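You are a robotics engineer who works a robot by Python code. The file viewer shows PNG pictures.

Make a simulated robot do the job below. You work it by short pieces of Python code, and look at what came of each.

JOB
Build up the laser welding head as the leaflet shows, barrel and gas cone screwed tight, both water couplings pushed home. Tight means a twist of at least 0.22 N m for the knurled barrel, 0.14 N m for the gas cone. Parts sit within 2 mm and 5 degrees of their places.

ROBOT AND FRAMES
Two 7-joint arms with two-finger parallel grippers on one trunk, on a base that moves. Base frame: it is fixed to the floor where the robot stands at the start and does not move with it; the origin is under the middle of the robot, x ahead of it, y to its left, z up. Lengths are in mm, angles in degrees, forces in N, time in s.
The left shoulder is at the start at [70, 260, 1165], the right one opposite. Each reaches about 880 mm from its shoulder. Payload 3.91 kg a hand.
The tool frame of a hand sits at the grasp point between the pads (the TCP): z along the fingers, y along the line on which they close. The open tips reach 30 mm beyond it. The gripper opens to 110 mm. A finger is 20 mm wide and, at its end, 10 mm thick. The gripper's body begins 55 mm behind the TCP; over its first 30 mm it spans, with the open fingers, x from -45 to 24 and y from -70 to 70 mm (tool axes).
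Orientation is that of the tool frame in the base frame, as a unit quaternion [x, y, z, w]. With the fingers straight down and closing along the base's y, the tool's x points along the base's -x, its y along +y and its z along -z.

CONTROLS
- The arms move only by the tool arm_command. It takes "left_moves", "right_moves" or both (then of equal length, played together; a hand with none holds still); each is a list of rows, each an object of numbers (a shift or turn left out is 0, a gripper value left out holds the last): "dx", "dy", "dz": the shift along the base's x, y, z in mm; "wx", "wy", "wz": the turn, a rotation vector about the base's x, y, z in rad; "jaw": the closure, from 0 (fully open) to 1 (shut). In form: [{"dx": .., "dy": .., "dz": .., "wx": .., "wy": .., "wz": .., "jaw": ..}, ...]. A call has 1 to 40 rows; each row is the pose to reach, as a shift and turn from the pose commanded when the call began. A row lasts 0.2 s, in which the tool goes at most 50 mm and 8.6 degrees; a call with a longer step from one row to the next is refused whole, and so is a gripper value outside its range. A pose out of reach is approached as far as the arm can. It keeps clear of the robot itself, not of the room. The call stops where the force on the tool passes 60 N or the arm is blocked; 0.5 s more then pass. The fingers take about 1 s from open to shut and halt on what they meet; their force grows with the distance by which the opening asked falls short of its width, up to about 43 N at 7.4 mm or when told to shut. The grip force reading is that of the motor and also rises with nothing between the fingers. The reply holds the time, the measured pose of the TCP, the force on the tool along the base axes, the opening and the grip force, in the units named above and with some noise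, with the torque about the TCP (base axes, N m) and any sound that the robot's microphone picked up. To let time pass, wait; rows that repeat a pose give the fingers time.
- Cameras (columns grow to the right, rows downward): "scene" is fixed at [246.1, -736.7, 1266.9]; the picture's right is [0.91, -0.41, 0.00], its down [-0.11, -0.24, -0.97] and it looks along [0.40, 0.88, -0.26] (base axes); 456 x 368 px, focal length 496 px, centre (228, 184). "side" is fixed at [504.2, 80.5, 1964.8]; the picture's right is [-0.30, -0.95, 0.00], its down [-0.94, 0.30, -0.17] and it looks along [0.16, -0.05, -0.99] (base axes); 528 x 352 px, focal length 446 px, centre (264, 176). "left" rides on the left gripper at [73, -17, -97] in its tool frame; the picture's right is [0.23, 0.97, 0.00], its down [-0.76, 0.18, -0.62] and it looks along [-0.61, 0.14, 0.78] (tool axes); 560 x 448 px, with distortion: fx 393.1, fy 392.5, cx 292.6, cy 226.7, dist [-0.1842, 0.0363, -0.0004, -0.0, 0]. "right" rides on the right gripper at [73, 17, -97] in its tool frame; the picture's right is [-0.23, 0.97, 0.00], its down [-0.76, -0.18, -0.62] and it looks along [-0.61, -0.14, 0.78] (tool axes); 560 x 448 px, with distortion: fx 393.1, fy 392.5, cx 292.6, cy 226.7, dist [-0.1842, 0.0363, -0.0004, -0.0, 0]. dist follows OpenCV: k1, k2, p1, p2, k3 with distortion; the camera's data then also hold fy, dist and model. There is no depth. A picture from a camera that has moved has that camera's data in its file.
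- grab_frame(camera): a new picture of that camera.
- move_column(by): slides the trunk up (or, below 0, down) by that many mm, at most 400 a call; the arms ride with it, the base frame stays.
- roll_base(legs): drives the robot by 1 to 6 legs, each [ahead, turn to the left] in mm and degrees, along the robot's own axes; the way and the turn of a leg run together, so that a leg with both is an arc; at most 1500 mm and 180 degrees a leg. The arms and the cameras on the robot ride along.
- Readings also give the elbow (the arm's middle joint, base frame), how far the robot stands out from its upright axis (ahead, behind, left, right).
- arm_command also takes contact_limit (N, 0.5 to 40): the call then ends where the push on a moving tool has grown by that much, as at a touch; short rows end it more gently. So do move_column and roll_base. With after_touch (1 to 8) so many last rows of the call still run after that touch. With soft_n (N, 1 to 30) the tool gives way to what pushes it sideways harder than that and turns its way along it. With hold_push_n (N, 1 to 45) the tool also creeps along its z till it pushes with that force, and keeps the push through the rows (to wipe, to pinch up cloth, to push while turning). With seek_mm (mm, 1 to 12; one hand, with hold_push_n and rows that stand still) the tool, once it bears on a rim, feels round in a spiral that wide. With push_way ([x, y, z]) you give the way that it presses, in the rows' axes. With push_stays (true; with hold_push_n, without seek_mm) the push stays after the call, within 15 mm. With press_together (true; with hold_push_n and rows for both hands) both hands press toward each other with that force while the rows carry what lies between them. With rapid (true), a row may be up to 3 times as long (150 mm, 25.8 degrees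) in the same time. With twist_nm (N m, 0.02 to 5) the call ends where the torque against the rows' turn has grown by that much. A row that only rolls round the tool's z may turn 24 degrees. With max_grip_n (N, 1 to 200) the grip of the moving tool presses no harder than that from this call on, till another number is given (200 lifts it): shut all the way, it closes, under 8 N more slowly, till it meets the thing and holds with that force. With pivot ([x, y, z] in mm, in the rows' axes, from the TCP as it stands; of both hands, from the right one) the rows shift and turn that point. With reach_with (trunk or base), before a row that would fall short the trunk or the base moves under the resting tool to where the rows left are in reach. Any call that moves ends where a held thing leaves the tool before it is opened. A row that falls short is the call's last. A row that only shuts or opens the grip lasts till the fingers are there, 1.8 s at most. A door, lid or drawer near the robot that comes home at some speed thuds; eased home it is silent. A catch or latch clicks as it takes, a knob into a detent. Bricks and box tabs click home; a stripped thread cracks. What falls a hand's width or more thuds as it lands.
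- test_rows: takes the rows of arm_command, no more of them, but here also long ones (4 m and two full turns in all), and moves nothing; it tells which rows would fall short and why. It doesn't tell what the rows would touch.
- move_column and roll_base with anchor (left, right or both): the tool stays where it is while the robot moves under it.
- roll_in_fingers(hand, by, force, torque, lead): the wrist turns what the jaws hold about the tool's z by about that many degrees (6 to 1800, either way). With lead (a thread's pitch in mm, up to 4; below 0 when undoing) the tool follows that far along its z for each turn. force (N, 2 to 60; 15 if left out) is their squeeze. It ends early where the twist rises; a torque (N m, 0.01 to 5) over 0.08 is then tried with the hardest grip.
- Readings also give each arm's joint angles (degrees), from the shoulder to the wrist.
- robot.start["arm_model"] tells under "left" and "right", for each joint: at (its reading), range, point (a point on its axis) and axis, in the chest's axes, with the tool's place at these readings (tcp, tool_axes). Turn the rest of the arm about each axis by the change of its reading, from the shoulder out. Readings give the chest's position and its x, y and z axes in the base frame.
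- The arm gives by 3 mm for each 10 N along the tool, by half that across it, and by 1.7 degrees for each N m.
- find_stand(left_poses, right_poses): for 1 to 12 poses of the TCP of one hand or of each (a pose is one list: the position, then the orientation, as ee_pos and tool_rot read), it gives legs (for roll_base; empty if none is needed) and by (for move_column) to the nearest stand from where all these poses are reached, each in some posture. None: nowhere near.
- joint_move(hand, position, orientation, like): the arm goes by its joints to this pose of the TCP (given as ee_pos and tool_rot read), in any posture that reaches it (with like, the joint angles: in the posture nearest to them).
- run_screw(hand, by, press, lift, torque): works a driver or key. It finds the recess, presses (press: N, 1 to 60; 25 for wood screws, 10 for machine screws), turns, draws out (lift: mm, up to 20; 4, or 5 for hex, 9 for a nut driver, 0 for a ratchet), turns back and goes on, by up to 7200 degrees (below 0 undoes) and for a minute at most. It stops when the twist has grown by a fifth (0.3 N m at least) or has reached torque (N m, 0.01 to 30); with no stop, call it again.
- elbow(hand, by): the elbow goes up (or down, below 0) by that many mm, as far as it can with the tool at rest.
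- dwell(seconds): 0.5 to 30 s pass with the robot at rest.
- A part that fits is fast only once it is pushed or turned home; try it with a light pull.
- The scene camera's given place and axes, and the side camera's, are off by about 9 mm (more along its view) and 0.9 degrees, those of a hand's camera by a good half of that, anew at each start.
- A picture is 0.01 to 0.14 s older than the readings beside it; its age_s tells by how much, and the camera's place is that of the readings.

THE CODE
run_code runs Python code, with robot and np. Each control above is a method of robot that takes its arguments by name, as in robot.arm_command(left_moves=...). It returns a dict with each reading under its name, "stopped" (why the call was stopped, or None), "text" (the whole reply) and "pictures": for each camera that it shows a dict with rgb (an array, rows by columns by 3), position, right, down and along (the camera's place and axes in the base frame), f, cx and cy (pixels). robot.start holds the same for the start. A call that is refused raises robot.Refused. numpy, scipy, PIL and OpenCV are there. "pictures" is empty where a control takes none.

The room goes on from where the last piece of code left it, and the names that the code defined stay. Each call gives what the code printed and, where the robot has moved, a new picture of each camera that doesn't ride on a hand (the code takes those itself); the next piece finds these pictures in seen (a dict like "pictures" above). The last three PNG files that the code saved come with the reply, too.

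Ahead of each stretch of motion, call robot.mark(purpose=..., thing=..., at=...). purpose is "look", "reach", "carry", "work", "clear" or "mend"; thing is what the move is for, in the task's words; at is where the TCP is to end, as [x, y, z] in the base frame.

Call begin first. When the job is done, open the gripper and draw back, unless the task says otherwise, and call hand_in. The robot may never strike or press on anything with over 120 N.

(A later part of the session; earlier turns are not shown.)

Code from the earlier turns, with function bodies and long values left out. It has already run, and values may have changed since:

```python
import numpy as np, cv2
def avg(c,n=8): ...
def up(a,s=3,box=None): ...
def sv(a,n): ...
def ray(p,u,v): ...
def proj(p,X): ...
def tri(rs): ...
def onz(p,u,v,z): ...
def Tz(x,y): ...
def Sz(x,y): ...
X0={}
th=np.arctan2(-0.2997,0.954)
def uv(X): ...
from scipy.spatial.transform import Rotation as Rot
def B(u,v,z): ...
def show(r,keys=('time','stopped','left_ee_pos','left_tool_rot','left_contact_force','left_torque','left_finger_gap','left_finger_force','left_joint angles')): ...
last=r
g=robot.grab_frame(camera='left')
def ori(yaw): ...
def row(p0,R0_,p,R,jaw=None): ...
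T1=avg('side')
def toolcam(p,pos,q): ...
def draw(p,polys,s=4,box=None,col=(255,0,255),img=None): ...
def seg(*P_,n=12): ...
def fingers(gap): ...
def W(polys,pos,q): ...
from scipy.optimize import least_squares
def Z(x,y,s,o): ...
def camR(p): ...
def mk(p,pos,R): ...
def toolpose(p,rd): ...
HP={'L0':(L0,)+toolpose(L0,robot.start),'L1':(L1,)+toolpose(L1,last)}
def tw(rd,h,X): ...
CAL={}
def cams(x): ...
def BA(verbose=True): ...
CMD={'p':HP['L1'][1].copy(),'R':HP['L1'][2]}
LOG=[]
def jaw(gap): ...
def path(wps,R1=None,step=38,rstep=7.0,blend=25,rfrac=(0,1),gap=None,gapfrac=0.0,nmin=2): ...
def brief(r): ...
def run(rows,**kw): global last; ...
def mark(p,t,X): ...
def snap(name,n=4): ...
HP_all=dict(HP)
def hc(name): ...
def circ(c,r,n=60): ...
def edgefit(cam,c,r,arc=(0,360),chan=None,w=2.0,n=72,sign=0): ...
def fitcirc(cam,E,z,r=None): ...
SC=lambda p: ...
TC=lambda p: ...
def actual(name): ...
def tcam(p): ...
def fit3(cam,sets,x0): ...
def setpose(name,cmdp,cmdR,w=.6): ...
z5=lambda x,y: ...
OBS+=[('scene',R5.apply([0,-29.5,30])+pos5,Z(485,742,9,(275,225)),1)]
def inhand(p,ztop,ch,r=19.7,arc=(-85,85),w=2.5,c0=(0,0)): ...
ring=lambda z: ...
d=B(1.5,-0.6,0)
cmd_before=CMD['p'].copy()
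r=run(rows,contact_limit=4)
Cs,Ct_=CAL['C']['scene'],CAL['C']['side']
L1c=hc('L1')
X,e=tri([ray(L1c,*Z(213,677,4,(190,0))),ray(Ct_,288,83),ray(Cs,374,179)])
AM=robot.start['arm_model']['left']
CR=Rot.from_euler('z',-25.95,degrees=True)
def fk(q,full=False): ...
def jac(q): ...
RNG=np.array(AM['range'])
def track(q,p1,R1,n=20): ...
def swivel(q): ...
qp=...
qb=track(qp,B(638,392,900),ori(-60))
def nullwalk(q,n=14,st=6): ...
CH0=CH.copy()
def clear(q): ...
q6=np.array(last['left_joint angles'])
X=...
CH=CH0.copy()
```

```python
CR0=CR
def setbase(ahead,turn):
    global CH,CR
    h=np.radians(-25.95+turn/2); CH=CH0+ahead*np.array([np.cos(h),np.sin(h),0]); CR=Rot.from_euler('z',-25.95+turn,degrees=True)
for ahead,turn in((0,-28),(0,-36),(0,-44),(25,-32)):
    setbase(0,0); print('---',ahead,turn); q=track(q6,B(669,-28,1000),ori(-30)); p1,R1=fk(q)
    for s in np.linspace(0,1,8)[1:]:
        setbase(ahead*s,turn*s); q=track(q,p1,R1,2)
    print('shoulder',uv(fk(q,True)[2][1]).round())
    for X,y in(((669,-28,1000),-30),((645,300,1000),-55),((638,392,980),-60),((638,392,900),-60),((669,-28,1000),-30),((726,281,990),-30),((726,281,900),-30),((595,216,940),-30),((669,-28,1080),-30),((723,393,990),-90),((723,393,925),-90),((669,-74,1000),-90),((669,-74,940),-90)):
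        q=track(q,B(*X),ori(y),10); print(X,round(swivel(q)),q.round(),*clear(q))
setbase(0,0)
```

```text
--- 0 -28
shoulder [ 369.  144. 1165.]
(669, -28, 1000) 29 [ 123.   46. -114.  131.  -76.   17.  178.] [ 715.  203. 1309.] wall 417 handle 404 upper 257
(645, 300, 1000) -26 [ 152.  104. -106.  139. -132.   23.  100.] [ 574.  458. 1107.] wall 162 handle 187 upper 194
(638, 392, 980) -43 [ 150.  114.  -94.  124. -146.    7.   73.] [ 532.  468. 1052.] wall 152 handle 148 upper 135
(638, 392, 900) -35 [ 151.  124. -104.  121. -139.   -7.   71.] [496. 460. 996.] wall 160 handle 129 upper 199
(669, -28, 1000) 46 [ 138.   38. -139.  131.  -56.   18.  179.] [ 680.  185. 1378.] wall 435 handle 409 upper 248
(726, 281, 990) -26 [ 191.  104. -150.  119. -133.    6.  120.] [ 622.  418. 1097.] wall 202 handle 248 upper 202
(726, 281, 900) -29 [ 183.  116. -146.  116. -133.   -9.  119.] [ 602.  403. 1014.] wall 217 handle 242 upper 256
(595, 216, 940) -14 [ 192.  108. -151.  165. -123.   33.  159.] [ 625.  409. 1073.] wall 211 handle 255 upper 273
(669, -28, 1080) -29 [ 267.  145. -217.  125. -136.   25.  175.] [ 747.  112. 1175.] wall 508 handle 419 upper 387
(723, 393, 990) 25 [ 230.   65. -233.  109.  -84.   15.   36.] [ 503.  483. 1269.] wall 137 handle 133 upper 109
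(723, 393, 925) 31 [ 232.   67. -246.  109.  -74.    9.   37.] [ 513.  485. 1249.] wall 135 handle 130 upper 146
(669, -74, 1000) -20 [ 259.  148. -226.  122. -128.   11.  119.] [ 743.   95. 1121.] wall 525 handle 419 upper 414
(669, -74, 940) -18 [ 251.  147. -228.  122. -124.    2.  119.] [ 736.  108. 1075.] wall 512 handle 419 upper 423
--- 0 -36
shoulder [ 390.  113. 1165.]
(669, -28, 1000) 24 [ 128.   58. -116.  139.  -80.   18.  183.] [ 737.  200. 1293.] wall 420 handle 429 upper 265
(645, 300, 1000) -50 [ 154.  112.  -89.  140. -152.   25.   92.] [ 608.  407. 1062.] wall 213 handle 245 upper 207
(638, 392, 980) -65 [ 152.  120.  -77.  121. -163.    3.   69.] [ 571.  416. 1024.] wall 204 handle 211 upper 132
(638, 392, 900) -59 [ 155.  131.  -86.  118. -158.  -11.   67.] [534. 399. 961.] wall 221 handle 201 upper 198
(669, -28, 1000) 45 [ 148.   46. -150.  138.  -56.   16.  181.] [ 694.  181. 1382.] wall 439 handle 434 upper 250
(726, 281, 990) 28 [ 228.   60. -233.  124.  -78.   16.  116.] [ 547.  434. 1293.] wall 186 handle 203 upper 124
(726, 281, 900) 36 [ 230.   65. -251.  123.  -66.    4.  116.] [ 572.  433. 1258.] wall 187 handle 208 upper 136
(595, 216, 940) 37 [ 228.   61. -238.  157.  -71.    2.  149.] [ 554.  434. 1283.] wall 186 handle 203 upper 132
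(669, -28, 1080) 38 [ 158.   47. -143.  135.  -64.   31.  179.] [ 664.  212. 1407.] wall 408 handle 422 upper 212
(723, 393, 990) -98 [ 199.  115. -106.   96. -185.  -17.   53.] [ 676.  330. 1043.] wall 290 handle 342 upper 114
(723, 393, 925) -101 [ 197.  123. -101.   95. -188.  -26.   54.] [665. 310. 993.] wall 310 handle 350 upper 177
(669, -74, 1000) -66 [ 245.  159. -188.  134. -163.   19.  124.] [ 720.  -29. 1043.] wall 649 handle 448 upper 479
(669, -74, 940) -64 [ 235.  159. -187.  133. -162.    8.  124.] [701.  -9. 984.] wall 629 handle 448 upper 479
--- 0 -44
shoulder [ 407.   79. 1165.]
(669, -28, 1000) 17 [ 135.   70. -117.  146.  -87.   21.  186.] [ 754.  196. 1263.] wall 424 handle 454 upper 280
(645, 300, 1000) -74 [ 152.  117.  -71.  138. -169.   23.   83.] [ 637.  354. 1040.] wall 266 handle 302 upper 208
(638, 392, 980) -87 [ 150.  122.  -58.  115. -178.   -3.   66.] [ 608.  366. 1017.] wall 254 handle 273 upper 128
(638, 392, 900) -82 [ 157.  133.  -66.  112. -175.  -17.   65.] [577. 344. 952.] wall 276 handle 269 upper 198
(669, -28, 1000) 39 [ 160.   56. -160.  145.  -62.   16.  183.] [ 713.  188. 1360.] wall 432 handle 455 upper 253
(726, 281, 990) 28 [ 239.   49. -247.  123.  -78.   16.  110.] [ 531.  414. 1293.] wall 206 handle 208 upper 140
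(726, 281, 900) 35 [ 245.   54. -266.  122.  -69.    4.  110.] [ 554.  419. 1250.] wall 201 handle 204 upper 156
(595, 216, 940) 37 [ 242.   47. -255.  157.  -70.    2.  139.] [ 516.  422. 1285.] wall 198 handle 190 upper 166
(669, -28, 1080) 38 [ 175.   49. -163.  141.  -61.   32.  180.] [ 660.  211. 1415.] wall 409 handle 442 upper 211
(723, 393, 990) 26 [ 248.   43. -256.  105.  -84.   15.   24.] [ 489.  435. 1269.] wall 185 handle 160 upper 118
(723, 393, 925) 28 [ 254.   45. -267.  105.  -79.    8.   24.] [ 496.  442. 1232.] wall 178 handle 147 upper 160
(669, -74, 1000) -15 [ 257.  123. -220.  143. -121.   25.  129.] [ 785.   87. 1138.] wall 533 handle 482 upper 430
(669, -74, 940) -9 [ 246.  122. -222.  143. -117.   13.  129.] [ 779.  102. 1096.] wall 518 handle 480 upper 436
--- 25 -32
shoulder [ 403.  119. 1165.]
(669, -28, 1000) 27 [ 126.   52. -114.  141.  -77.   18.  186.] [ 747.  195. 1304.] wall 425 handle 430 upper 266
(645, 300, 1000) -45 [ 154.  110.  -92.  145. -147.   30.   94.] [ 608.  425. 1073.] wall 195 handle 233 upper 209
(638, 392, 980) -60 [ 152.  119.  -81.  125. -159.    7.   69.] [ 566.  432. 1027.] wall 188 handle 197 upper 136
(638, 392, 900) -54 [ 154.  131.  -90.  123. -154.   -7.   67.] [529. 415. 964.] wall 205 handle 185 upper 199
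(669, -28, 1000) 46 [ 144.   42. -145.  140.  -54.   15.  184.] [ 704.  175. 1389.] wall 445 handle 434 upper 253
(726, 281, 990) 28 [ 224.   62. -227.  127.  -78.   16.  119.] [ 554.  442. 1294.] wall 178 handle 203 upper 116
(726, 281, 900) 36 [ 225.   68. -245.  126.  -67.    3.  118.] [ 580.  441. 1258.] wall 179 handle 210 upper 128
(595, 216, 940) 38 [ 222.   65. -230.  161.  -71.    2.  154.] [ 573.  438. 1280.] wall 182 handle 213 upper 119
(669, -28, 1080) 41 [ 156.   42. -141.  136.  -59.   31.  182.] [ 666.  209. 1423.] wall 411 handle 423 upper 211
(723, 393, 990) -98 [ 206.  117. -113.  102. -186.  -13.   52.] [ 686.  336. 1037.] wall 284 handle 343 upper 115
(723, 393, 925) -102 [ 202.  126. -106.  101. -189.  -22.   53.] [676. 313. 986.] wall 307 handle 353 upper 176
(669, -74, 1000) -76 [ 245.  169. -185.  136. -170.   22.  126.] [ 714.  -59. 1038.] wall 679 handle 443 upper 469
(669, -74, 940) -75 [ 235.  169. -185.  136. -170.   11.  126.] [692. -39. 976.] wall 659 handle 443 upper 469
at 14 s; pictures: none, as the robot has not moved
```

```python
def setlegs(legs,s=1):
    global CH,CR
    h=-25.95; p=CH0.copy(); tot=len(legs)*s
    for i,(a,t) in enumerate(legs):
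        f=np.clip(tot-i,0,1)
        for k in range(10):
            hh=np.radians(h+t*f*(k+.5)/10); p=p+a*f/10*np.array([np.cos(hh),np.sin(hh),0])
        h+=t*f
    CH=p; CR=Rot.from_euler('z',h,degrees=True); return uv(p).round(),round(h-np.degrees(th))
for legs in ([[-170,0],[0,-32]],[[-150,0],[0,-40]],[[-170,0],[60,-45]],[[-150,-10],[90,-45],[90,45]]):
    setlegs(legs,0); print('---',legs); q=track(q6,B(669,-28,1000),ori(-30)); p1,R1=fk(q)
    for s in np.linspace(0,1,16)[1:]:
        e=setlegs(legs,s); q=track(q,p1,R1,2)
    print('base',e,'shoulder',uv(fk(q,True)[2][1]).round())
    for X,y in(((669,-28,1000),-30),((645,300,1000),-55),((638,392,980),-60),((638,392,900),-60),((669,-28,1000),-30),((726,281,990),-30),((726,281,900),-30),((595,216,940),-30),((669,-28,1080),-30),((723,393,990),-90),((723,393,925),-90),((669,-74,1000),-90),((669,-74,940),-90)):
        q=track(q,B(*X),ori(y),10); print(X,round(swivel(q)),q.round(),*clear(q))
setlegs([[0,0]])
```

```text
--- [[-170, 0], [0, -32]]
base (array([ -10.,    2., 1164.]), -41) shoulder [ 212.  154. 1165.]
(669, -28, 1000) 36 [ 122.   46. -125.   93.  -78.   21.  143.] [ 566.  187. 1297.] wall 433 handle 390 upper 287
(645, 300, 1000) -5 [ 156.   92. -131.   96. -115.    1.   80.] [ 476.  427. 1167.] wall 193 handle 147 upper 181
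(638, 392, 980) -21 [ 159.  101. -120.   81. -128.  -16.   60.] [ 455.  442. 1117.] wall 178 handle 126 upper 122
(638, 392, 900) -16 [ 158.  108. -126.   82. -118.  -21.   56.] [ 436.  445. 1071.] wall 175 handle 118 upper 198
(669, -28, 1000) 47 [ 130.   41. -142.   95.  -64.   27.  147.] [ 550.  175. 1336.] wall 445 handle 400 upper 285
(726, 281, 990) 38 [ 157.   69. -170.   80.  -79.   21.   99.] [ 503.  367. 1282.] wall 253 handle 227 upper 178
(726, 281, 900) 43 [ 145.   73. -168.   82.  -67.   17.  103.] [ 516.  368. 1241.] wall 252 handle 221 upper 203
(595, 216, 940) 13 [ 178.   87. -171.  119.  -94.    6.  130.] [ 481.  421. 1187.] wall 199 handle 155 upper 243
(669, -28, 1080) 53 [ 141.   35. -150.   92.  -63.   38.  145.] [ 514.  166. 1394.] wall 454 handle 412 upper 277
(723, 393, 990) 60 [ 168.   62. -207.   74.  -58.   37.   32.] [ 479.  373. 1322.] wall 247 handle 232 upper 138
(723, 393, 925) 59 [ 164.   68. -204.   74.  -54.   31.   34.] [ 491.  383. 1282.] wall 237 handle 210 upper 166
(669, -74, 1000) 58 [ 130.   31. -150.   92.  -53.   32.   93.] [ 537.  118. 1358.] wall 502 handle 429 upper 328
(669, -74, 940) 58 [ 123.   32. -150.   92.  -49.   26.   95.] [ 554.  111. 1323.] wall 509 handle 430 upper 345
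--- [[-150, 0], [0, -40]]
base (array([ 9.000e+00, -1.000e+00,  1.164e+03]), -49) shoulder [ 251.  119. 1165.]
(669, -28, 1000) 28 [ 130.   60. -129.  106.  -82.   17.  149.] [ 602.  200. 1284.] wall 420 handle 397 upper 273
(645, 300, 1000) -38 [ 160.  106. -109.   99. -142.   -8.   84.] [ 518.  377. 1089.] wall 243 handle 211 upper 178
(638, 392, 980) -53 [ 159.  110.  -94.   81. -153.  -27.   67.] [ 502.  387. 1069.] wall 233 handle 195 upper 123
(638, 392, 900) -49 [ 161.  119.  -99.   80. -146.  -36.   62.] [ 480.  382. 1015.] wall 238 handle 191 upper 204
(669, -28, 1000) 46 [ 145.   50. -158.  108.  -60.   24.  153.] [ 574.  179. 1353.] wall 441 handle 415 upper 268
(726, 281, 990) 37 [ 200.   68. -215.   90.  -76.   21.  101.] [ 505.  370. 1292.] wall 250 handle 230 upper 173
(726, 281, 900) 40 [ 203.   74. -227.   90.  -67.   14.  103.] [ 521.  373. 1246.] wall 247 handle 220 upper 195
(595, 216, 940) 38 [ 212.   64. -230.  128.  -65.    9.  131.] [ 472.  396. 1298.] wall 224 handle 199 upper 206
(669, -28, 1080) 43 [ 152.   48. -154.  104.  -71.   32.  148.] [ 553.  188. 1383.] wall 432 handle 413 upper 253
(723, 393, 990) 43 [ 211.   66. -233.   75.  -76.   25.   20.] [ 483.  393. 1288.] wall 227 handle 200 upper 130
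(723, 393, 925) 45 [ 217.   70. -244.   77.  -68.   21.   24.] [ 490.  399. 1256.] wall 221 handle 187 upper 166
(669, -74, 1000) -30 [ 253.  134. -212.   90. -136.  -12.   92.] [ 625.   88. 1109.] wall 532 handle 454 upper 447
(669, -74, 940) -26 [ 244.  133. -211.   91. -130.  -17.   90.] [ 618.  104. 1070.] wall 516 handle 449 upper 457
--- [[-170, 0], [60, -45]]
base (array([  40.,  -28., 1164.]), -54) shoulder [ 290.   70. 1165.]
(669, -28, 1000) 15 [ 136.   75. -125.  119.  -94.   15.  153.] [ 637.  206. 1241.] wall 414 handle 413 upper 281
(645, 300, 1000) -59 [ 154.  113.  -85.  102. -158.   -9.   83.] [ 548.  328. 1059.] wall 292 handle 269 upper 176
(638, 392, 980) -75 [ 152.  114.  -69.   79. -169.  -32.   69.] [ 537.  339. 1059.] wall 281 handle 252 upper 125
(638, 392, 900) -70 [ 157.  122.  -77.   77. -164.  -43.   65.] [ 515.  330. 1004.] wall 290 handle 247 upper 210
(669, -28, 1000) 29 [ 158.   67. -158.  120.  -77.   18.  154.] [ 618.  203. 1303.] wall 417 handle 415 upper 261
(726, 281, 990) -67 [ 189.  108. -114.   74. -163.  -33.  112.] [ 602.  268. 1076.] wall 352 handle 348 upper 189
(726, 281, 900) -69 [ 186.  118. -110.   71. -163.  -46.  111.] [ 586.  254. 1013.] wall 366 handle 351 upper 256
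(595, 216, 940) -75 [ 184.  124. -107.  133. -170.    8.  124.] [567. 249. 977.] wall 371 handle 347 upper 300
(669, -28, 1080) -35 [ 260.  117. -208.  110. -142.   12.  153.] [ 667.  114. 1160.] wall 506 handle 474 upper 398
(723, 393, 990) 36 [ 235.   59. -251.   76.  -82.   20.   13.] [ 484.  379. 1271.] wall 241 handle 207 upper 133
(723, 393, 925) 38 [ 242.   61. -264.   77.  -75.   17.   15.] [ 489.  385. 1239.] wall 235 handle 195 upper 172
(669, -74, 1000) -14 [ 255.  115. -224.  112. -122.    6.   97.] [ 666.  124. 1140.] wall 496 handle 469 upper 400
(669, -74, 940) -6 [ 246.  113. -226.  113. -114.   -0.   96.] [ 660.  141. 1115.] wall 479 handle 459 upper 400
--- [[-150, -10], [90, -45], [90, 45]]
base (array([ 145., -104., 1164.]), -19) shoulder [ 293.  121. 1165.]
(669, -28, 1000) 39 [ 124.   32. -120.  117.  -67.   20.  160.] [ 623.  198. 1337.] wall 422 handle 407 upper 251
(645, 300, 1000) 11 [ 151.   80. -137.  118.  -98.   14.   86.] [ 468.  452. 1226.] wall 168 handle 124 upper 178
(638, 392, 980) -2 [ 156.   92. -135.  103. -111.    3.   60.] [ 435.  473. 1162.] wall 147 handle 91 upper 132
(638, 392, 900) 6 [ 151.   96. -143.  103.  -99.   -4.   58.] [ 423.  476. 1132.] wall 144 handle 86 upper 200
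(669, -28, 1000) 44 [ 128.   30. -128.  118.  -60.   21.  161.] [ 612.  189. 1359.] wall 431 handle 413 upper 253
(726, 281, 990) 35 [ 145.   63. -152.  102.  -76.   19.  107.] [ 519.  395. 1298.] wall 225 handle 218 upper 153
(726, 281, 900) 40 [ 132.   65. -153.  102.  -64.   11.  109.] [ 539.  394. 1259.] wall 226 handle 215 upper 168
(595, 216, 940) 30 [ 147.   71. -151.  138.  -74.    7.  137.] [ 499.  423. 1266.] wall 197 handle 173 upper 189
(669, -28, 1080) 47 [ 139.   28. -129.  115.  -61.   33.  159.] [ 572.  192. 1412.] wall 428 handle 414 upper 233
(723, 393, 990) 41 [ 158.   66. -173.   89.  -73.   23.   27.] [ 487.  418. 1301.] wall 202 handle 188 upper 119
(723, 393, 925) 43 [ 149.   69. -172.   90.  -66.   18.   29.] [ 497.  423. 1269.] wall 197 handle 174 upper 153
(669, -74, 1000) 50 [ 129.   21. -131.  114.  -54.   23.  105.] [ 609.  137. 1374.] wall 483 handle 436 upper 294
(669, -74, 940) 51 [ 122.   21. -133.  114.  -51.   16.  106.] [ 632.  125. 1336.] wall 495 handle 439 upper 320
at 14 s; pictures: none, as the robot has not moved
```

```python
for back,dzc in ((70,120),(90,100),(60,150),(80,130)):
    setlegs([[-back,0]]); CH=CH+[0,0,dzc]; q=q6.copy(); print('---',back,dzc,'shoulder',uv(fk(q,True)[2][1]).round(),'tcp',uv(fk(q)[0]).round())
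    for X,y in(((640,300,1000),-55),((638,392,980),-60),((638,392,900),-60),((669,-28,1000),-30),((726,281,990),-30),((726,281,900),-30),((595,216,940),-30),((669,-28,1080),-30),((723,393,990),-90),((723,393,925),-90),((669,-74,1000),-90),((669,-74,940),-90)):
        q=track(q,B(*X),ori(y),10); print(X,round(swivel(q)),q.round(),*clear(q))
setlegs([[0,0]])
```

```text
--- 70 120 shoulder [ 196.  234. 1285.] tcp [ 600.  -18. 1082.]
(640, 300, 1000) 41 [ 112.   47. -132.  104.  -62.    8.   97.] [ 493.  454. 1370.] wall 166 handle 208 upper 132
(638, 392, 980) 42 [ 113.   56. -138.   98.  -61.    9.   78.] [ 457.  501. 1354.] wall 119 handle 164 upper 121
(638, 392, 900) 48 [ 102.   54. -138.   93.  -51.    5.   76.] [ 477.  488. 1310.] wall 132 handle 142 upper 159
(669, -28, 1000) 43 [ 101.    4. -116.   77.  -67.   16.  143.] [ 567.  175. 1342.] wall 445 handle 373 upper 278
(726, 281, 990) 45 [ 105.   37. -129.   81.  -63.   16.  112.] [ 535.  393. 1348.] wall 227 handle 245 upper 128
(726, 281, 900) 49 [  94.   35. -130.   74.  -55.   13.  111.] [ 547.  379. 1290.] wall 241 handle 235 upper 156
(595, 216, 940) 39 [ 100.   40. -125.  112.  -61.   -3.  138.] [ 531.  409. 1322.] wall 211 handle 220 upper 143
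(669, -28, 1080) 45 [ 110.    4. -115.   79.  -70.   24.  143.] [ 554.  179. 1400.] wall 441 handle 378 upper 254
(723, 393, 990) 56 [ 112.   43. -146.   77.  -52.   24.   43.] [ 508.  433. 1367.] wall 187 handle 223 upper 94
(723, 393, 925) 58 [ 103.   42. -145.   73.  -47.   22.   44.] [ 521.  426. 1324.] wall 194 handle 207 upper 123
(669, -74, 1000) 52 [ 103.   -5. -124.   71.  -61.   23.   87.] [ 552.  121. 1353.] wall 499 handle 390 upper 324
(669, -74, 940) 52 [  97.   -6. -127.   67.  -57.   20.   86.] [ 555.  113. 1310.] wall 507 handle 389 upper 349
--- 90 100 shoulder [ 176.  237. 1265.] tcp [ 581.  -15. 1062.]
(640, 300, 1000) 42 [ 114.   45. -132.  100.  -63.   12.   96.] [ 478.  446. 1362.] wall 174 handle 204 upper 146
(638, 392, 980) 43 [ 115.   53. -138.   95.  -62.   13.   77.] [ 446.  491. 1347.] wall 129 handle 160 upper 128
(638, 392, 900) 48 [ 104.   52. -138.   90.  -52.    9.   76.] [ 465.  481. 1302.] wall 139 handle 135 upper 169
(669, -28, 1000) 46 [ 103.    2. -117.   71.  -68.   20.  139.] [ 543.  167. 1333.] wall 453 handle 374 upper 295
(726, 281, 990) 48 [ 106.   34. -130.   75.  -64.   21.  110.] [ 521.  379. 1338.] wall 241 handle 244 upper 147
(726, 281, 900) 50 [  96.   32. -130.   70.  -56.   17.  109.] [ 532.  368. 1279.] wall 252 handle 234 upper 175
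(595, 216, 940) 38 [ 103.   39. -124.  109.  -62.    1.  136.] [ 512.  407. 1315.] wall 213 handle 212 upper 162
(669, -28, 1080) 49 [ 111.    2. -117.   72.  -72.   28.  138.] [ 529.  168. 1388.] wall 452 handle 381 upper 274
(723, 393, 990) 59 [ 113.   39. -148.   72.  -52.   29.   42.] [ 497.  417. 1357.] wall 203 handle 222 upper 107
(723, 393, 925) 61 [ 104.   39. -147.   69.  -47.   26.   43.] [ 509.  413. 1313.] wall 207 handle 206 upper 138
(669, -74, 1000) 56 [ 105.   -7. -126.   65.  -61.   29.   83.] [ 527.  113. 1343.] wall 507 handle 393 upper 342
(669, -74, 940) 56 [  98.   -8. -129.   62.  -57.   25.   83.] [ 531.  106. 1300.] wall 514 handle 392 upper 365
--- 60 150 shoulder [ 206.  232. 1315.] tcp [ 610.  -20. 1112.]
(640, 300, 1000) 42 [ 109.   48. -133.  105.  -59.    5.   98.] [ 506.  455. 1382.] wall 165 handle 221 upper 120
(638, 392, 980) 43 [ 110.   57. -138.   99.  -57.    6.   78.] [ 468.  502. 1368.] wall 118 handle 179 upper 114
(638, 392, 900) 49 [  97.   54. -138.   92.  -47.    3.   76.] [ 489.  486. 1322.] wall 134 handle 157 upper 149
(669, -28, 1000) 41 [  98.    4. -116.   79.  -66.   12.  144.] [ 580.  176. 1351.] wall 444 handle 378 upper 271
(726, 281, 990) 45 [ 102.   38. -128.   82.  -60.   13.  113.] [ 545.  397. 1360.] wall 223 handle 254 upper 115
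(726, 281, 900) 49 [  91.   35. -129.   74.  -52.   11.  111.] [ 556.  380. 1300.] wall 240 handle 243 upper 145
(595, 216, 940) 39 [  96.   40. -125.  112.  -59.   -7.  137.] [ 542.  408. 1330.] wall 212 handle 231 upper 130
(669, -28, 1080) 43 [ 106.    5. -114.   82.  -69.   19.  146.] [ 570.  182. 1410.] wall 438 handle 383 upper 243
(723, 393, 990) 55 [ 108.   44. -145.   78.  -51.   21.   44.] [ 518.  438. 1379.] wall 182 handle 232 upper 85
(723, 393, 925) 58 [  99.   42. -144.   73.  -45.   19.   44.] [ 531.  428. 1335.] wall 192 handle 216 upper 112
(669, -74, 1000) 49 [ 100.   -4. -123.   72.  -60.   19.   87.] [ 566.  123. 1362.] wall 497 handle 394 upper 317
(669, -74, 940) 50 [  93.   -6. -126.   67.  -57.   17.   86.] [ 566.  113. 1318.] wall 507 handle 393 upper 341
--- 80 130 shoulder [ 186.  235. 1295.] tcp [ 590.  -17. 1092.]
(640, 300, 1000) 42 [ 111.   46. -133.  102.  -61.    9.   96.] [ 490.  448. 1375.] wall 172 handle 215 upper 134
(638, 392, 980) 44 [ 112.   54. -138.   96.  -59.   10.   77.] [ 457.  494. 1361.] wall 126 handle 173 upper 122
(638, 392, 900) 49 [ 100.   52. -139.   90.  -49.    6.   76.] [ 476.  480. 1314.] wall 140 handle 149 upper 159
(669, -28, 1000) 44 [  99.    3. -117.   73.  -67.   16.  140.] [ 557.  169. 1343.] wall 451 handle 378 upper 284
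(726, 281, 990) 47 [ 103.   35. -129.   77.  -62.   17.  111.] [ 531.  385. 1350.] wall 235 handle 251 upper 134
(726, 281, 900) 50 [  93.   33. -130.   70.  -54.   14.  110.] [ 541.  370. 1290.] wall 250 handle 241 upper 164
(595, 216, 940) 39 [  99.   39. -125.  109.  -60.   -3.  136.] [ 524.  406. 1324.] wall 214 handle 222 upper 148
(669, -28, 1080) 46 [ 108.    3. -116.   76.  -70.   24.  141.] [ 546.  174. 1400.] wall 446 handle 383 upper 259
(723, 393, 990) 58 [ 109.   41. -147.   74.  -51.   25.   43.] [ 507.  425. 1369.] wall 195 handle 229 upper 97
(723, 393, 925) 60 [ 100.   40. -146.   69.  -45.   23.   44.] [ 518.  416. 1324.] wall 204 handle 213 upper 127
(669, -74, 1000) 53 [ 102.   -6. -125.   67.  -60.   24.   84.] [ 542.  116. 1353.] wall 504 handle 395 upper 331
(669, -74, 940) 54 [  95.   -8. -128.   62.  -57.   22.   83.] [ 543.  107. 1309.] wall 513 handle 394 upper 357
at 14 s; pictures: none, as the robot has not moved
```

```python
mark('clear','red lens ring',B(669,-28,1051))
r=run([dict(jaw=jaw(52))])
r=robot.move_column(by=90); last=r; CMD['p']=CMD['p']+[0,0,90]; brief(r)
p=snap('L7',3); S7=avg('scene',3)
mark('reach','black spacer ring',B(580,-14,1051))
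r=robot.roll_base(legs=[[-90,0]]); last=r; brief(r); print(r['text'])
p8=snap('L8',3)
sv(up(p['rgb'],4,(130,0,430,260)),'a.png'); sv(up(S7['rgb'],12,(300,275,370,350)),'b.png'); sv(up(p8['rgb'],2),'c.png')
```

```text
t 14.5 stop None uvz [669.4 -29.7 960.1] cmd [669.5 -27.6 960.8] rpy [  0.2   0.  -30.1] F(uvz) [ 0.4 -0.2 -0.1] T [-0.05, -0.02, 0.0] gap 52.1 0.0 J [112.3, 8.1, -112.2, 98.8, -68.2, 18.9, 158.5]
   >> left joints allow a turn about the tool's z of: [340.0, -10.0]
t 16.2 stop None uvz [ 670.3  -29.1 1051. ] cmd [ 669.5  -27.6 1050.8] rpy [  0.2   0.  -30.1] F(uvz) [-0.2 -0.8  0.1] T [-0.01, -0.02, 0.02] gap 52.1 0.2 J [112.4, 8.1, -112.0, 98.7, -68.4, 19.0, 158.4]
L7 pose [ 671.   -28.7 1051.4] cam-derived [ 671.6  -28.2 1051.8]
t 17.9 stop None uvz [ 582.1  -16.  1050.6] cmd [ 669.5  -27.6 1050.8] rpy [  0.1   0.1 -29.9] F(uvz) [ 0.8 -0.2 -0.2] T [0.01, 0.02, 0.0] gap 52.1 0.0 J [112.4, 8.1, -112.0, 98.7, -68.4, 19.1, 158.4]
time: 17.9
left_ee_pos: [550.6, -189.7, 1050.6]
left_tool_rot: [0.402, 0.916, 0.001, -0.001]
left_contact_force: [0.7, -0.4, -0.2]
left_torque: [0.01, 0.02, 0.0]
left_finger_gap: 52.1
left_finger_force: 0.0
left_joint angles: [112.4, 8.1, -112.0, 98.7, -68.4, 19.1, 158.4]
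left_elbow: [567.6, 41.4, 1389.5]
right_ee_pos: [287.9, -254.7, 1233.8]
right_tool_rot: [0.223, 0.975, 0.001, -0.001]
right_contact_force: [-0.1, 0.2, -0.2]
right_torque: [0.0, 0.04, 0.01]
right_finger_gap: 109.9
right_finger_force: 0.1
right_joint angles: [125.0, 16.8, -68.6, 135.6, -83.9, 45.1, -142.1]
right_elbow: [243.4, -496.7, 1473.5]
trunk travel left (down, up): [-762.0, 178.0]
robot x, y, heading: [62.2, -30.9, -26.1]
stands out: [558.0, 284.0, 349.0, 421.0]
chest position: [64.2, -30.8, 1252.4]
chest axes: [[0.8993, -0.4373, -0.0023], [0.4373, 0.8993, 0.0001], [0.002, -0.0011, 1.0]]
L8 pose [ 583.4  -15.5 1050.5] cam-derived [ 584.7  -15.  1050.4]
at 18 s; pictures: scene, side, a.png, b.png, c.png
```

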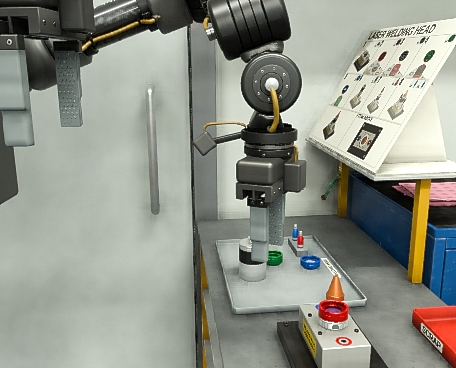

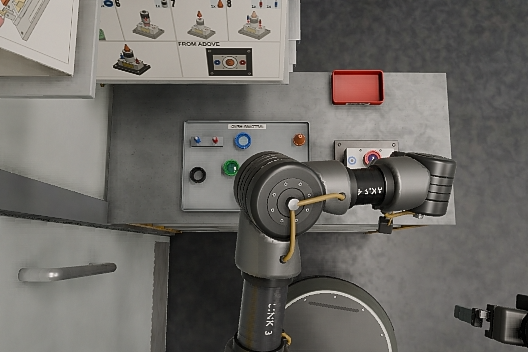

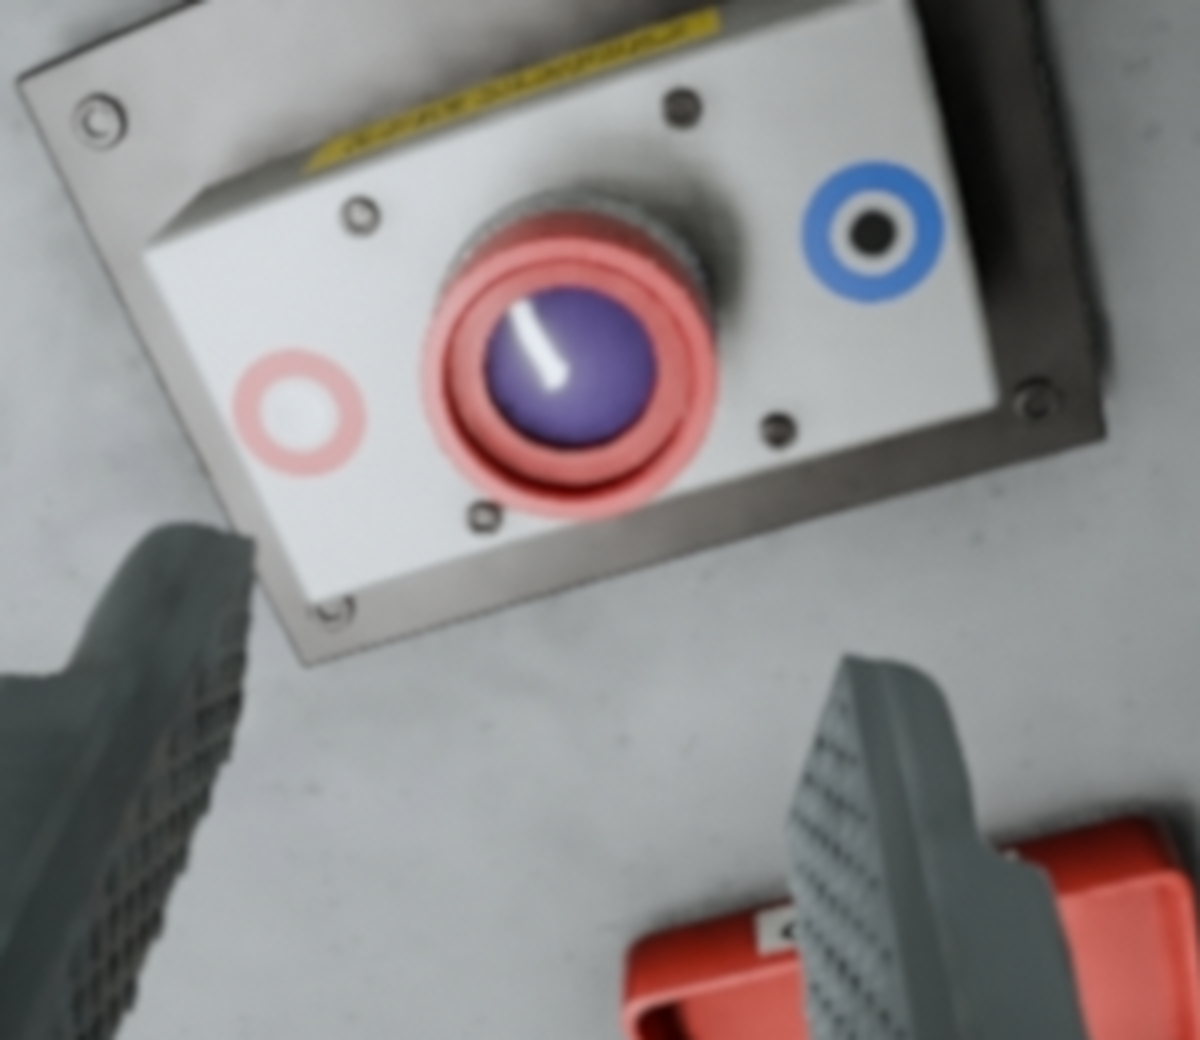

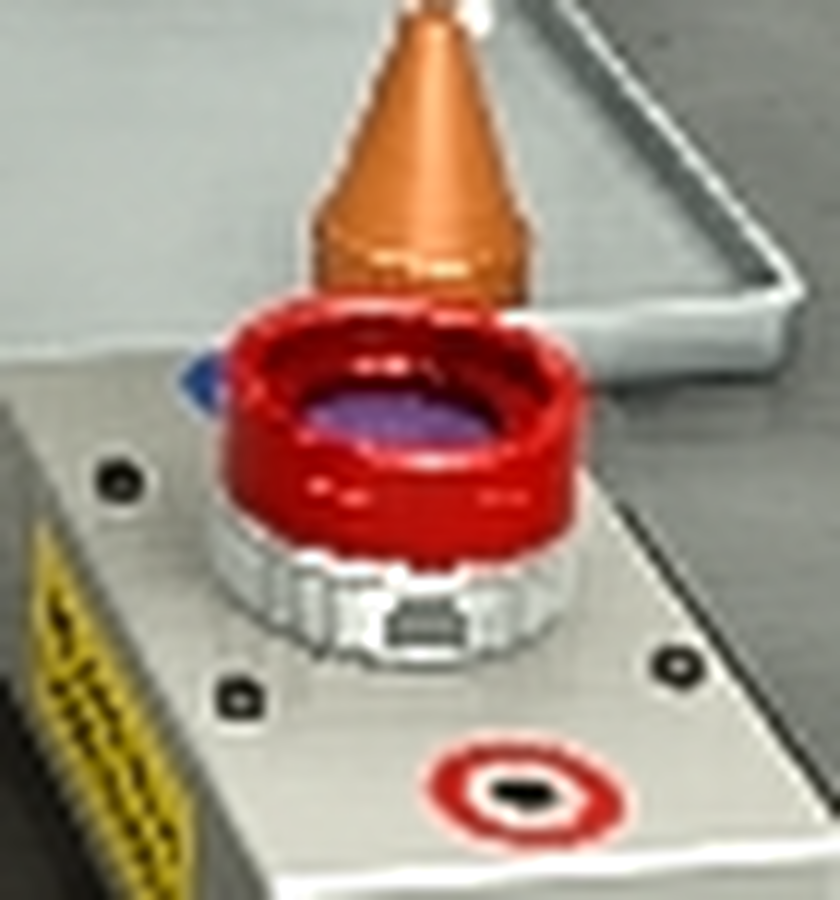

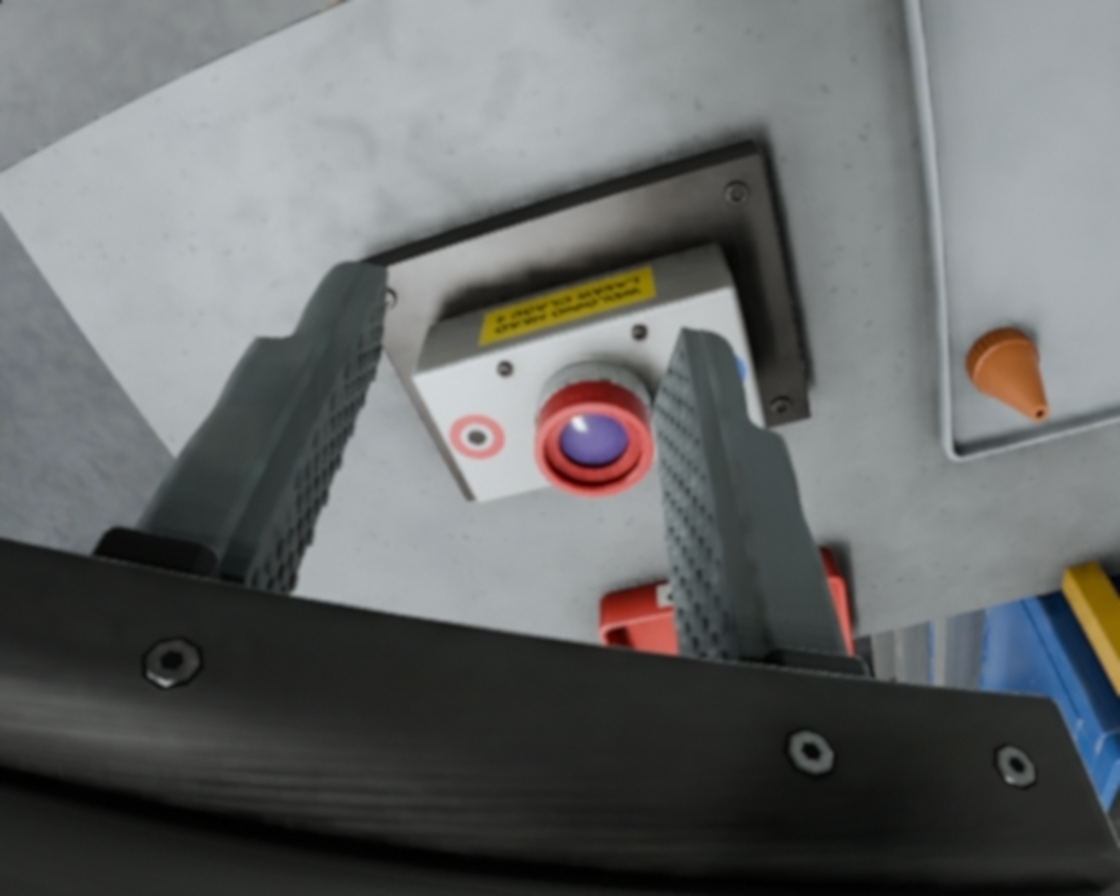

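```python
setpose('L6',LOG[4][0],LOG[4][1],.5); setpose('L7',LOG[4][0]+[0,0,90],LOG[4][1],.5)
for n in('L6','L7','L8'): HP[n]=HP_all[n]
for k,q,s in(('blueport',(986,322),.3),('sA',(702,143),.5),('sB',(218,300),.5),('bc4',(1153,548),1),('ps2',(1177,490),1)): OBS.append(('L6',k,Z(*q,4,(130,40)),s))
for k,q,s in(('blueport',(873,232),.3),('redport',(300,413),.3),('sA',(682,107),.5),('sB',(361,215),.5),('sC',(484,516),.6),('sD',(778,429),.5),('bc4',(998,402),1),('bodycorner',(144,256),1),('bodycorner2',(313,601),1),('ps1',(102,122),.7),('ps2',(1035,400),.7)): OBS.append(('L7',k,Z(*q,4,(130,0)),s))
for k,q,s in(('redport',(477,437),.4),('sA',(640,332),.5),('sB',(505,369),.5),('conetip',(1040,412),.5),('bodycorner',(414,374),1),('bodycorner2',(477,501),1),('bc3',(735,287),1),('ps2',(781,406),.8),('tray2',(951,458),2)): OBS.append(('L8',k,Z(*q,2,(0,0)),s))
import inspect
def BA(verbose=True,keys=None):
    names=sorted({o[1] for o in OBS if isinstance(o[1],str)})
    nc=18+6*len(HP)
    sig=np.r_[[7]*3,[.7]*3,[7]*3,[.7]*3,[7]*3,[.5]*3,([.7]*3+[.1]*3)*len(HP)]
    P0=dict(X0); P0.update(CAL.get('P',{}))
    xc=np.zeros(nc); xc[:18]=CAL['x'][:18]
    x0=np.r_[xc,np.concatenate([P0.get(n,B(680,100,880)) for n in names])]
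    grp={}
    for i,o in enumerate(OBS): grp.setdefault(o[0],[]).append(i)
    Q=np.array([o[2] for o in OBS]); Sg=np.array([o[3] for o in OBS])[:,None]
    def f(x):
        C=cams(x); Pn=dict(zip(names,x[nc:].reshape(-1,3))); r=np.zeros((len(OBS),2))
        for v,ii in grp.items(): r[ii]=proj(C[v],np.array([Pn[OBS[i][1]] if isinstance(OBS[i][1],str) else OBS[i][1] for i in ii]))
        return np.r_[((r-Q)/Sg).ravel(),x[:nc]/sig]
    s=least_squares(f,x0,loss='soft_l1',f_scale=2)
    x=s.x; CAL['x']=x; CAL['C']=cams(x); CAL['P']=dict(zip(names,x[nc:].reshape(-1,3)))
    cov=np.sqrt(np.diag(np.linalg.inv(s.jac.T@s.jac)))
    if verbose:
        print('hand',x[12:18].round(2),cov[12:18].round(2))
        for i,n in enumerate(names):
            if keys is None or n in keys: print(n,uv(CAL['P'][n]).round(1),cov[nc+3*i:nc+3*i+3].round(1))
        r=s.fun[:2*len(OBS)].reshape(-1,2)
        for o,e in zip(OBS,r):
            if np.abs(e).max()>2: print('res',o[0],o[1],(e*o[3]).round(1))
BA(keys=('blueport','redport','sA','sB','sC','sD','collar','black','green','blue','conetip','red','lab1')); Pn=CAL['P']
for n in HP: print(n,uv(actual(n)[0]).round(1),uv(HP[n][1]).round(1))
CMD['p'],_=actual('L8'); CMD['R']=ori(-30)
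tgt=np.r_[Pn['black'][:2],955]
rows=path([B(625,330,1005),tgt],ori(-60),blend=60,step=42)
print(robot.test_rows(left_moves=rows)['text'])
mark('reach','black spacer ring',np.r_[tgt[:2],900])
r=run(rows); print(uv(np.array(r['left_elbow'])))
p=snap('L9',4)
sv(draw(hc('L9'),[circ(Pn['black'],20),circ(Pn['green'],20),[Pn['cblue']],[Pn['ccred']]],2),'a.png')
```

```text
hand [ 1.41 11.75  2.05 -0.07 -0.49  0.33] [0.45 0.5  0.44 0.17 0.17 0.1 ]
black [638.1 391.9 878.2] [1.2 1.3 1.5]
blue [726.  280.5 879. ] [0.9 0.6 1.2]
blueport [668.9  16.5 916.7] [0.6 0.4 0.9]
collar [668.7 -28.2 927.3] [1.  1.  1.1]
conetip [730.9 139.3 906. ] [0.6 0.6 0.8]
green [655.6 308.2 883.1] [1.2 1.4 1.5]
lab1 [760.3 320.1 862.1] [1.2 0.8 1.5]
red [667.8 209.9 881.2] [0.6 0.5 1. ]
redport [669.3 -73.  916.7] [0.5 0.6 0.8]
sA [644.3  -4.5 917.5] [0.5 0.4 0.7]
sB [644.4 -52.3 917.3] [0.4 0.5 0.7]
sC [693.9 -52.2 917.7] [0.6 0.6 0.8]
sD [693.7  -4.3 918.5] [0.6 0.5 1. ]
res tool [-10.  55.  30.] [0.3 2.4]
L0 [ 444.2  451.7 1181.8] [ 444.2  451.9 1181.7]
L1 [ 752.9  187.8 1182. ] [ 752.9  187.9 1181.9]
L2 [668.3 214.3 989.6] [668.2 214.5 989.5]
L3 [668.3 210.2 899.2] [668.2 210.2 899.1]
L5 [667.7 -27.6 984.8] [668.  -27.8 985.2]
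L6 [669.7 -28.3 961.4] [669.7 -28.5 960.8]
L7 [ 670.2  -28.1 1051.1] [ 670.2  -28.1 1051.1]
L8 [ 582.4  -15.1 1050.3] [ 583.4  -15.5 1050.5]
every row is in reach
t 21.2 stop None uvz [637.4 391.1 956.6] cmd [638.1 391.9 955. ] rpy [  0.    0.3 -60.1] F(uvz) [ 0.5  0.1 -0.2] T [0.0, 0.02, -0.02] gap 52.1 0.0 J [109.0, 55.6, -128.6, 93.3, -66.9, 9.3, 74.3]
   >> left joints allow a turn about the tool's z of: [250.0, -100.0]
[ 447.11880791  497.26481035 1309.2       ]
L9 pose [637.4 391.8 956.6] cam-derived [637.4 392.5 956.7]
at 21 s; pictures: scene, side, a.png
```

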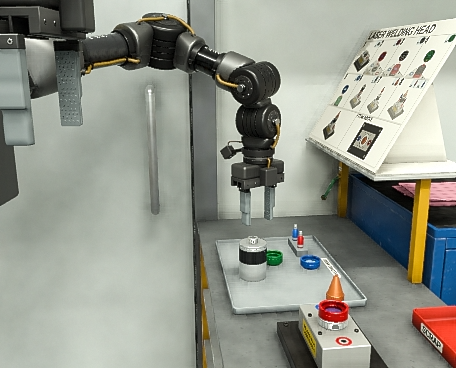

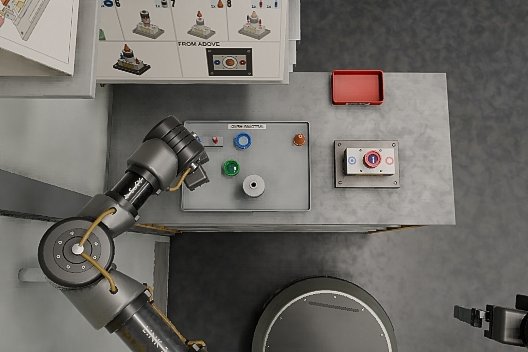

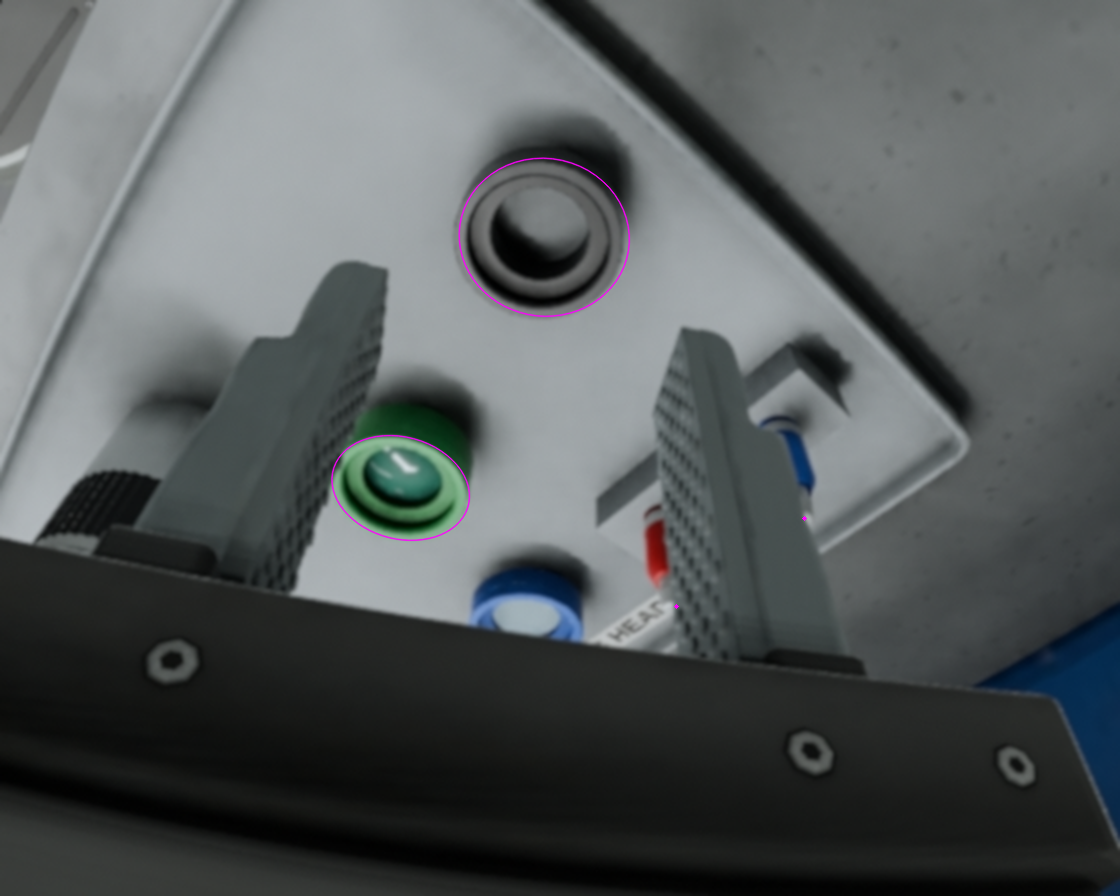

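```python
setpose('L9',LOG[-1][0],LOG[-1][1],.5)
C=hc('L9'); k='black'
E=edgefit(C,[*Pn[k][:2],877.7],19.8,(-170,-10),(1,1,1),3)
for z in(877,878,879): c,rr,sd=fitcirc(C,E,z); print(z,uv(c).round(2),rr.round(2),sd.round(2))
c,rr,sd=fitcirc(C,E,877.7)
Eg=edgefit(C,Pn['green'],19.8,(-150,20),(1,-1,1),2.5); cg,rg,sd=fitcirc(C,Eg,883.5); print(uv(cg),rg,sd)
g=(255*(p['rgb']/255.)**.7).astype(np.uint8)
sv(np.hstack([draw(dict(C,rgb=g),[circ(c,rr),circ(c,16.3),circ(c-[0,0,6],16.3),circ(c-[0,0,6],11.5),circ(c-[0,0,10],rr)],7,(215,60,325,170)),up(g,7,(215,60,325,170))]),'a.png')
print(uv(HP_all['L9'][1]))
```

```text
877 [637.99 390.41 877.  ] 17.2 0.08
878 [637.75 390.77 878.  ] 17.1 0.08
879 [637.5  391.14 879.  ] 17.0 0.08
Traceback (most recent call last):
  File "code29", line 7, in <module>
    Eg=edgefit(C,Pn['green'],19.8,(-150,20),(1,-1,1),2.5); cg,rg,sd=fitcirc(C,Eg,883.5); print(uv(cg),rg,sd)
                                                                    ~~~~~~~^^^^^^^^^^^^
  File "code12", line 19, in fitcirc
    Pw=np.array([onz(cam,u,v,z) for u,v in E])[:,:2]
       ~~~~~~~~~~~~~~~~~~~~~~~~~~~~~~~~~~~~~~~^^^^^^
IndexError: too many indices for array: array is 1-dimensional, but 2 were indexed
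at 21 s; pictures: none, as the robot has not moved
```

```python
E=edgefit(C,[*c[:2],877.7],20,(-190,10),(1,1,1),1.3)
for z in(877,878,879): c,rr,sd=fitcirc(C,E,z); print(z,len(E),uv(c).round(2),rr.round(2),sd.round(2))
c,rr,sd=fitcirc(C,E,877.7)
g=(255*(p['rgb']/255.)**.7).astype(np.uint8)
sv(np.hstack([draw(dict(C,rgb=g),[circ(c,rr),circ(c,16.3),circ(c-[0,0,6],16.3),circ(c-[0,0,6],11.5),circ(c-[0,0,10],rr)],7,(215,60,325,170)),up(g,7,(215,60,325,170))]),'a.png')
print(uv(HP_all['L9'][1]))
sv(np.hstack([draw(C,[circ(Pn['green'],20),circ(Pn['green']-[0,0,16],20)],7,(150,185,260,285)),up(p['rgb'],7,(150,185,260,285))]),'b.png')
```

```text
877 70 [637.86 390.35 877.  ] 20.31 0.15
878 70 [637.62 390.72 878.  ] 20.19 0.15
879 70 [637.38 391.08 879.  ] 20.07 0.15
[637.72751279 391.82372263 955.81293076]
at 21 s; pictures: a.png, b.png
```

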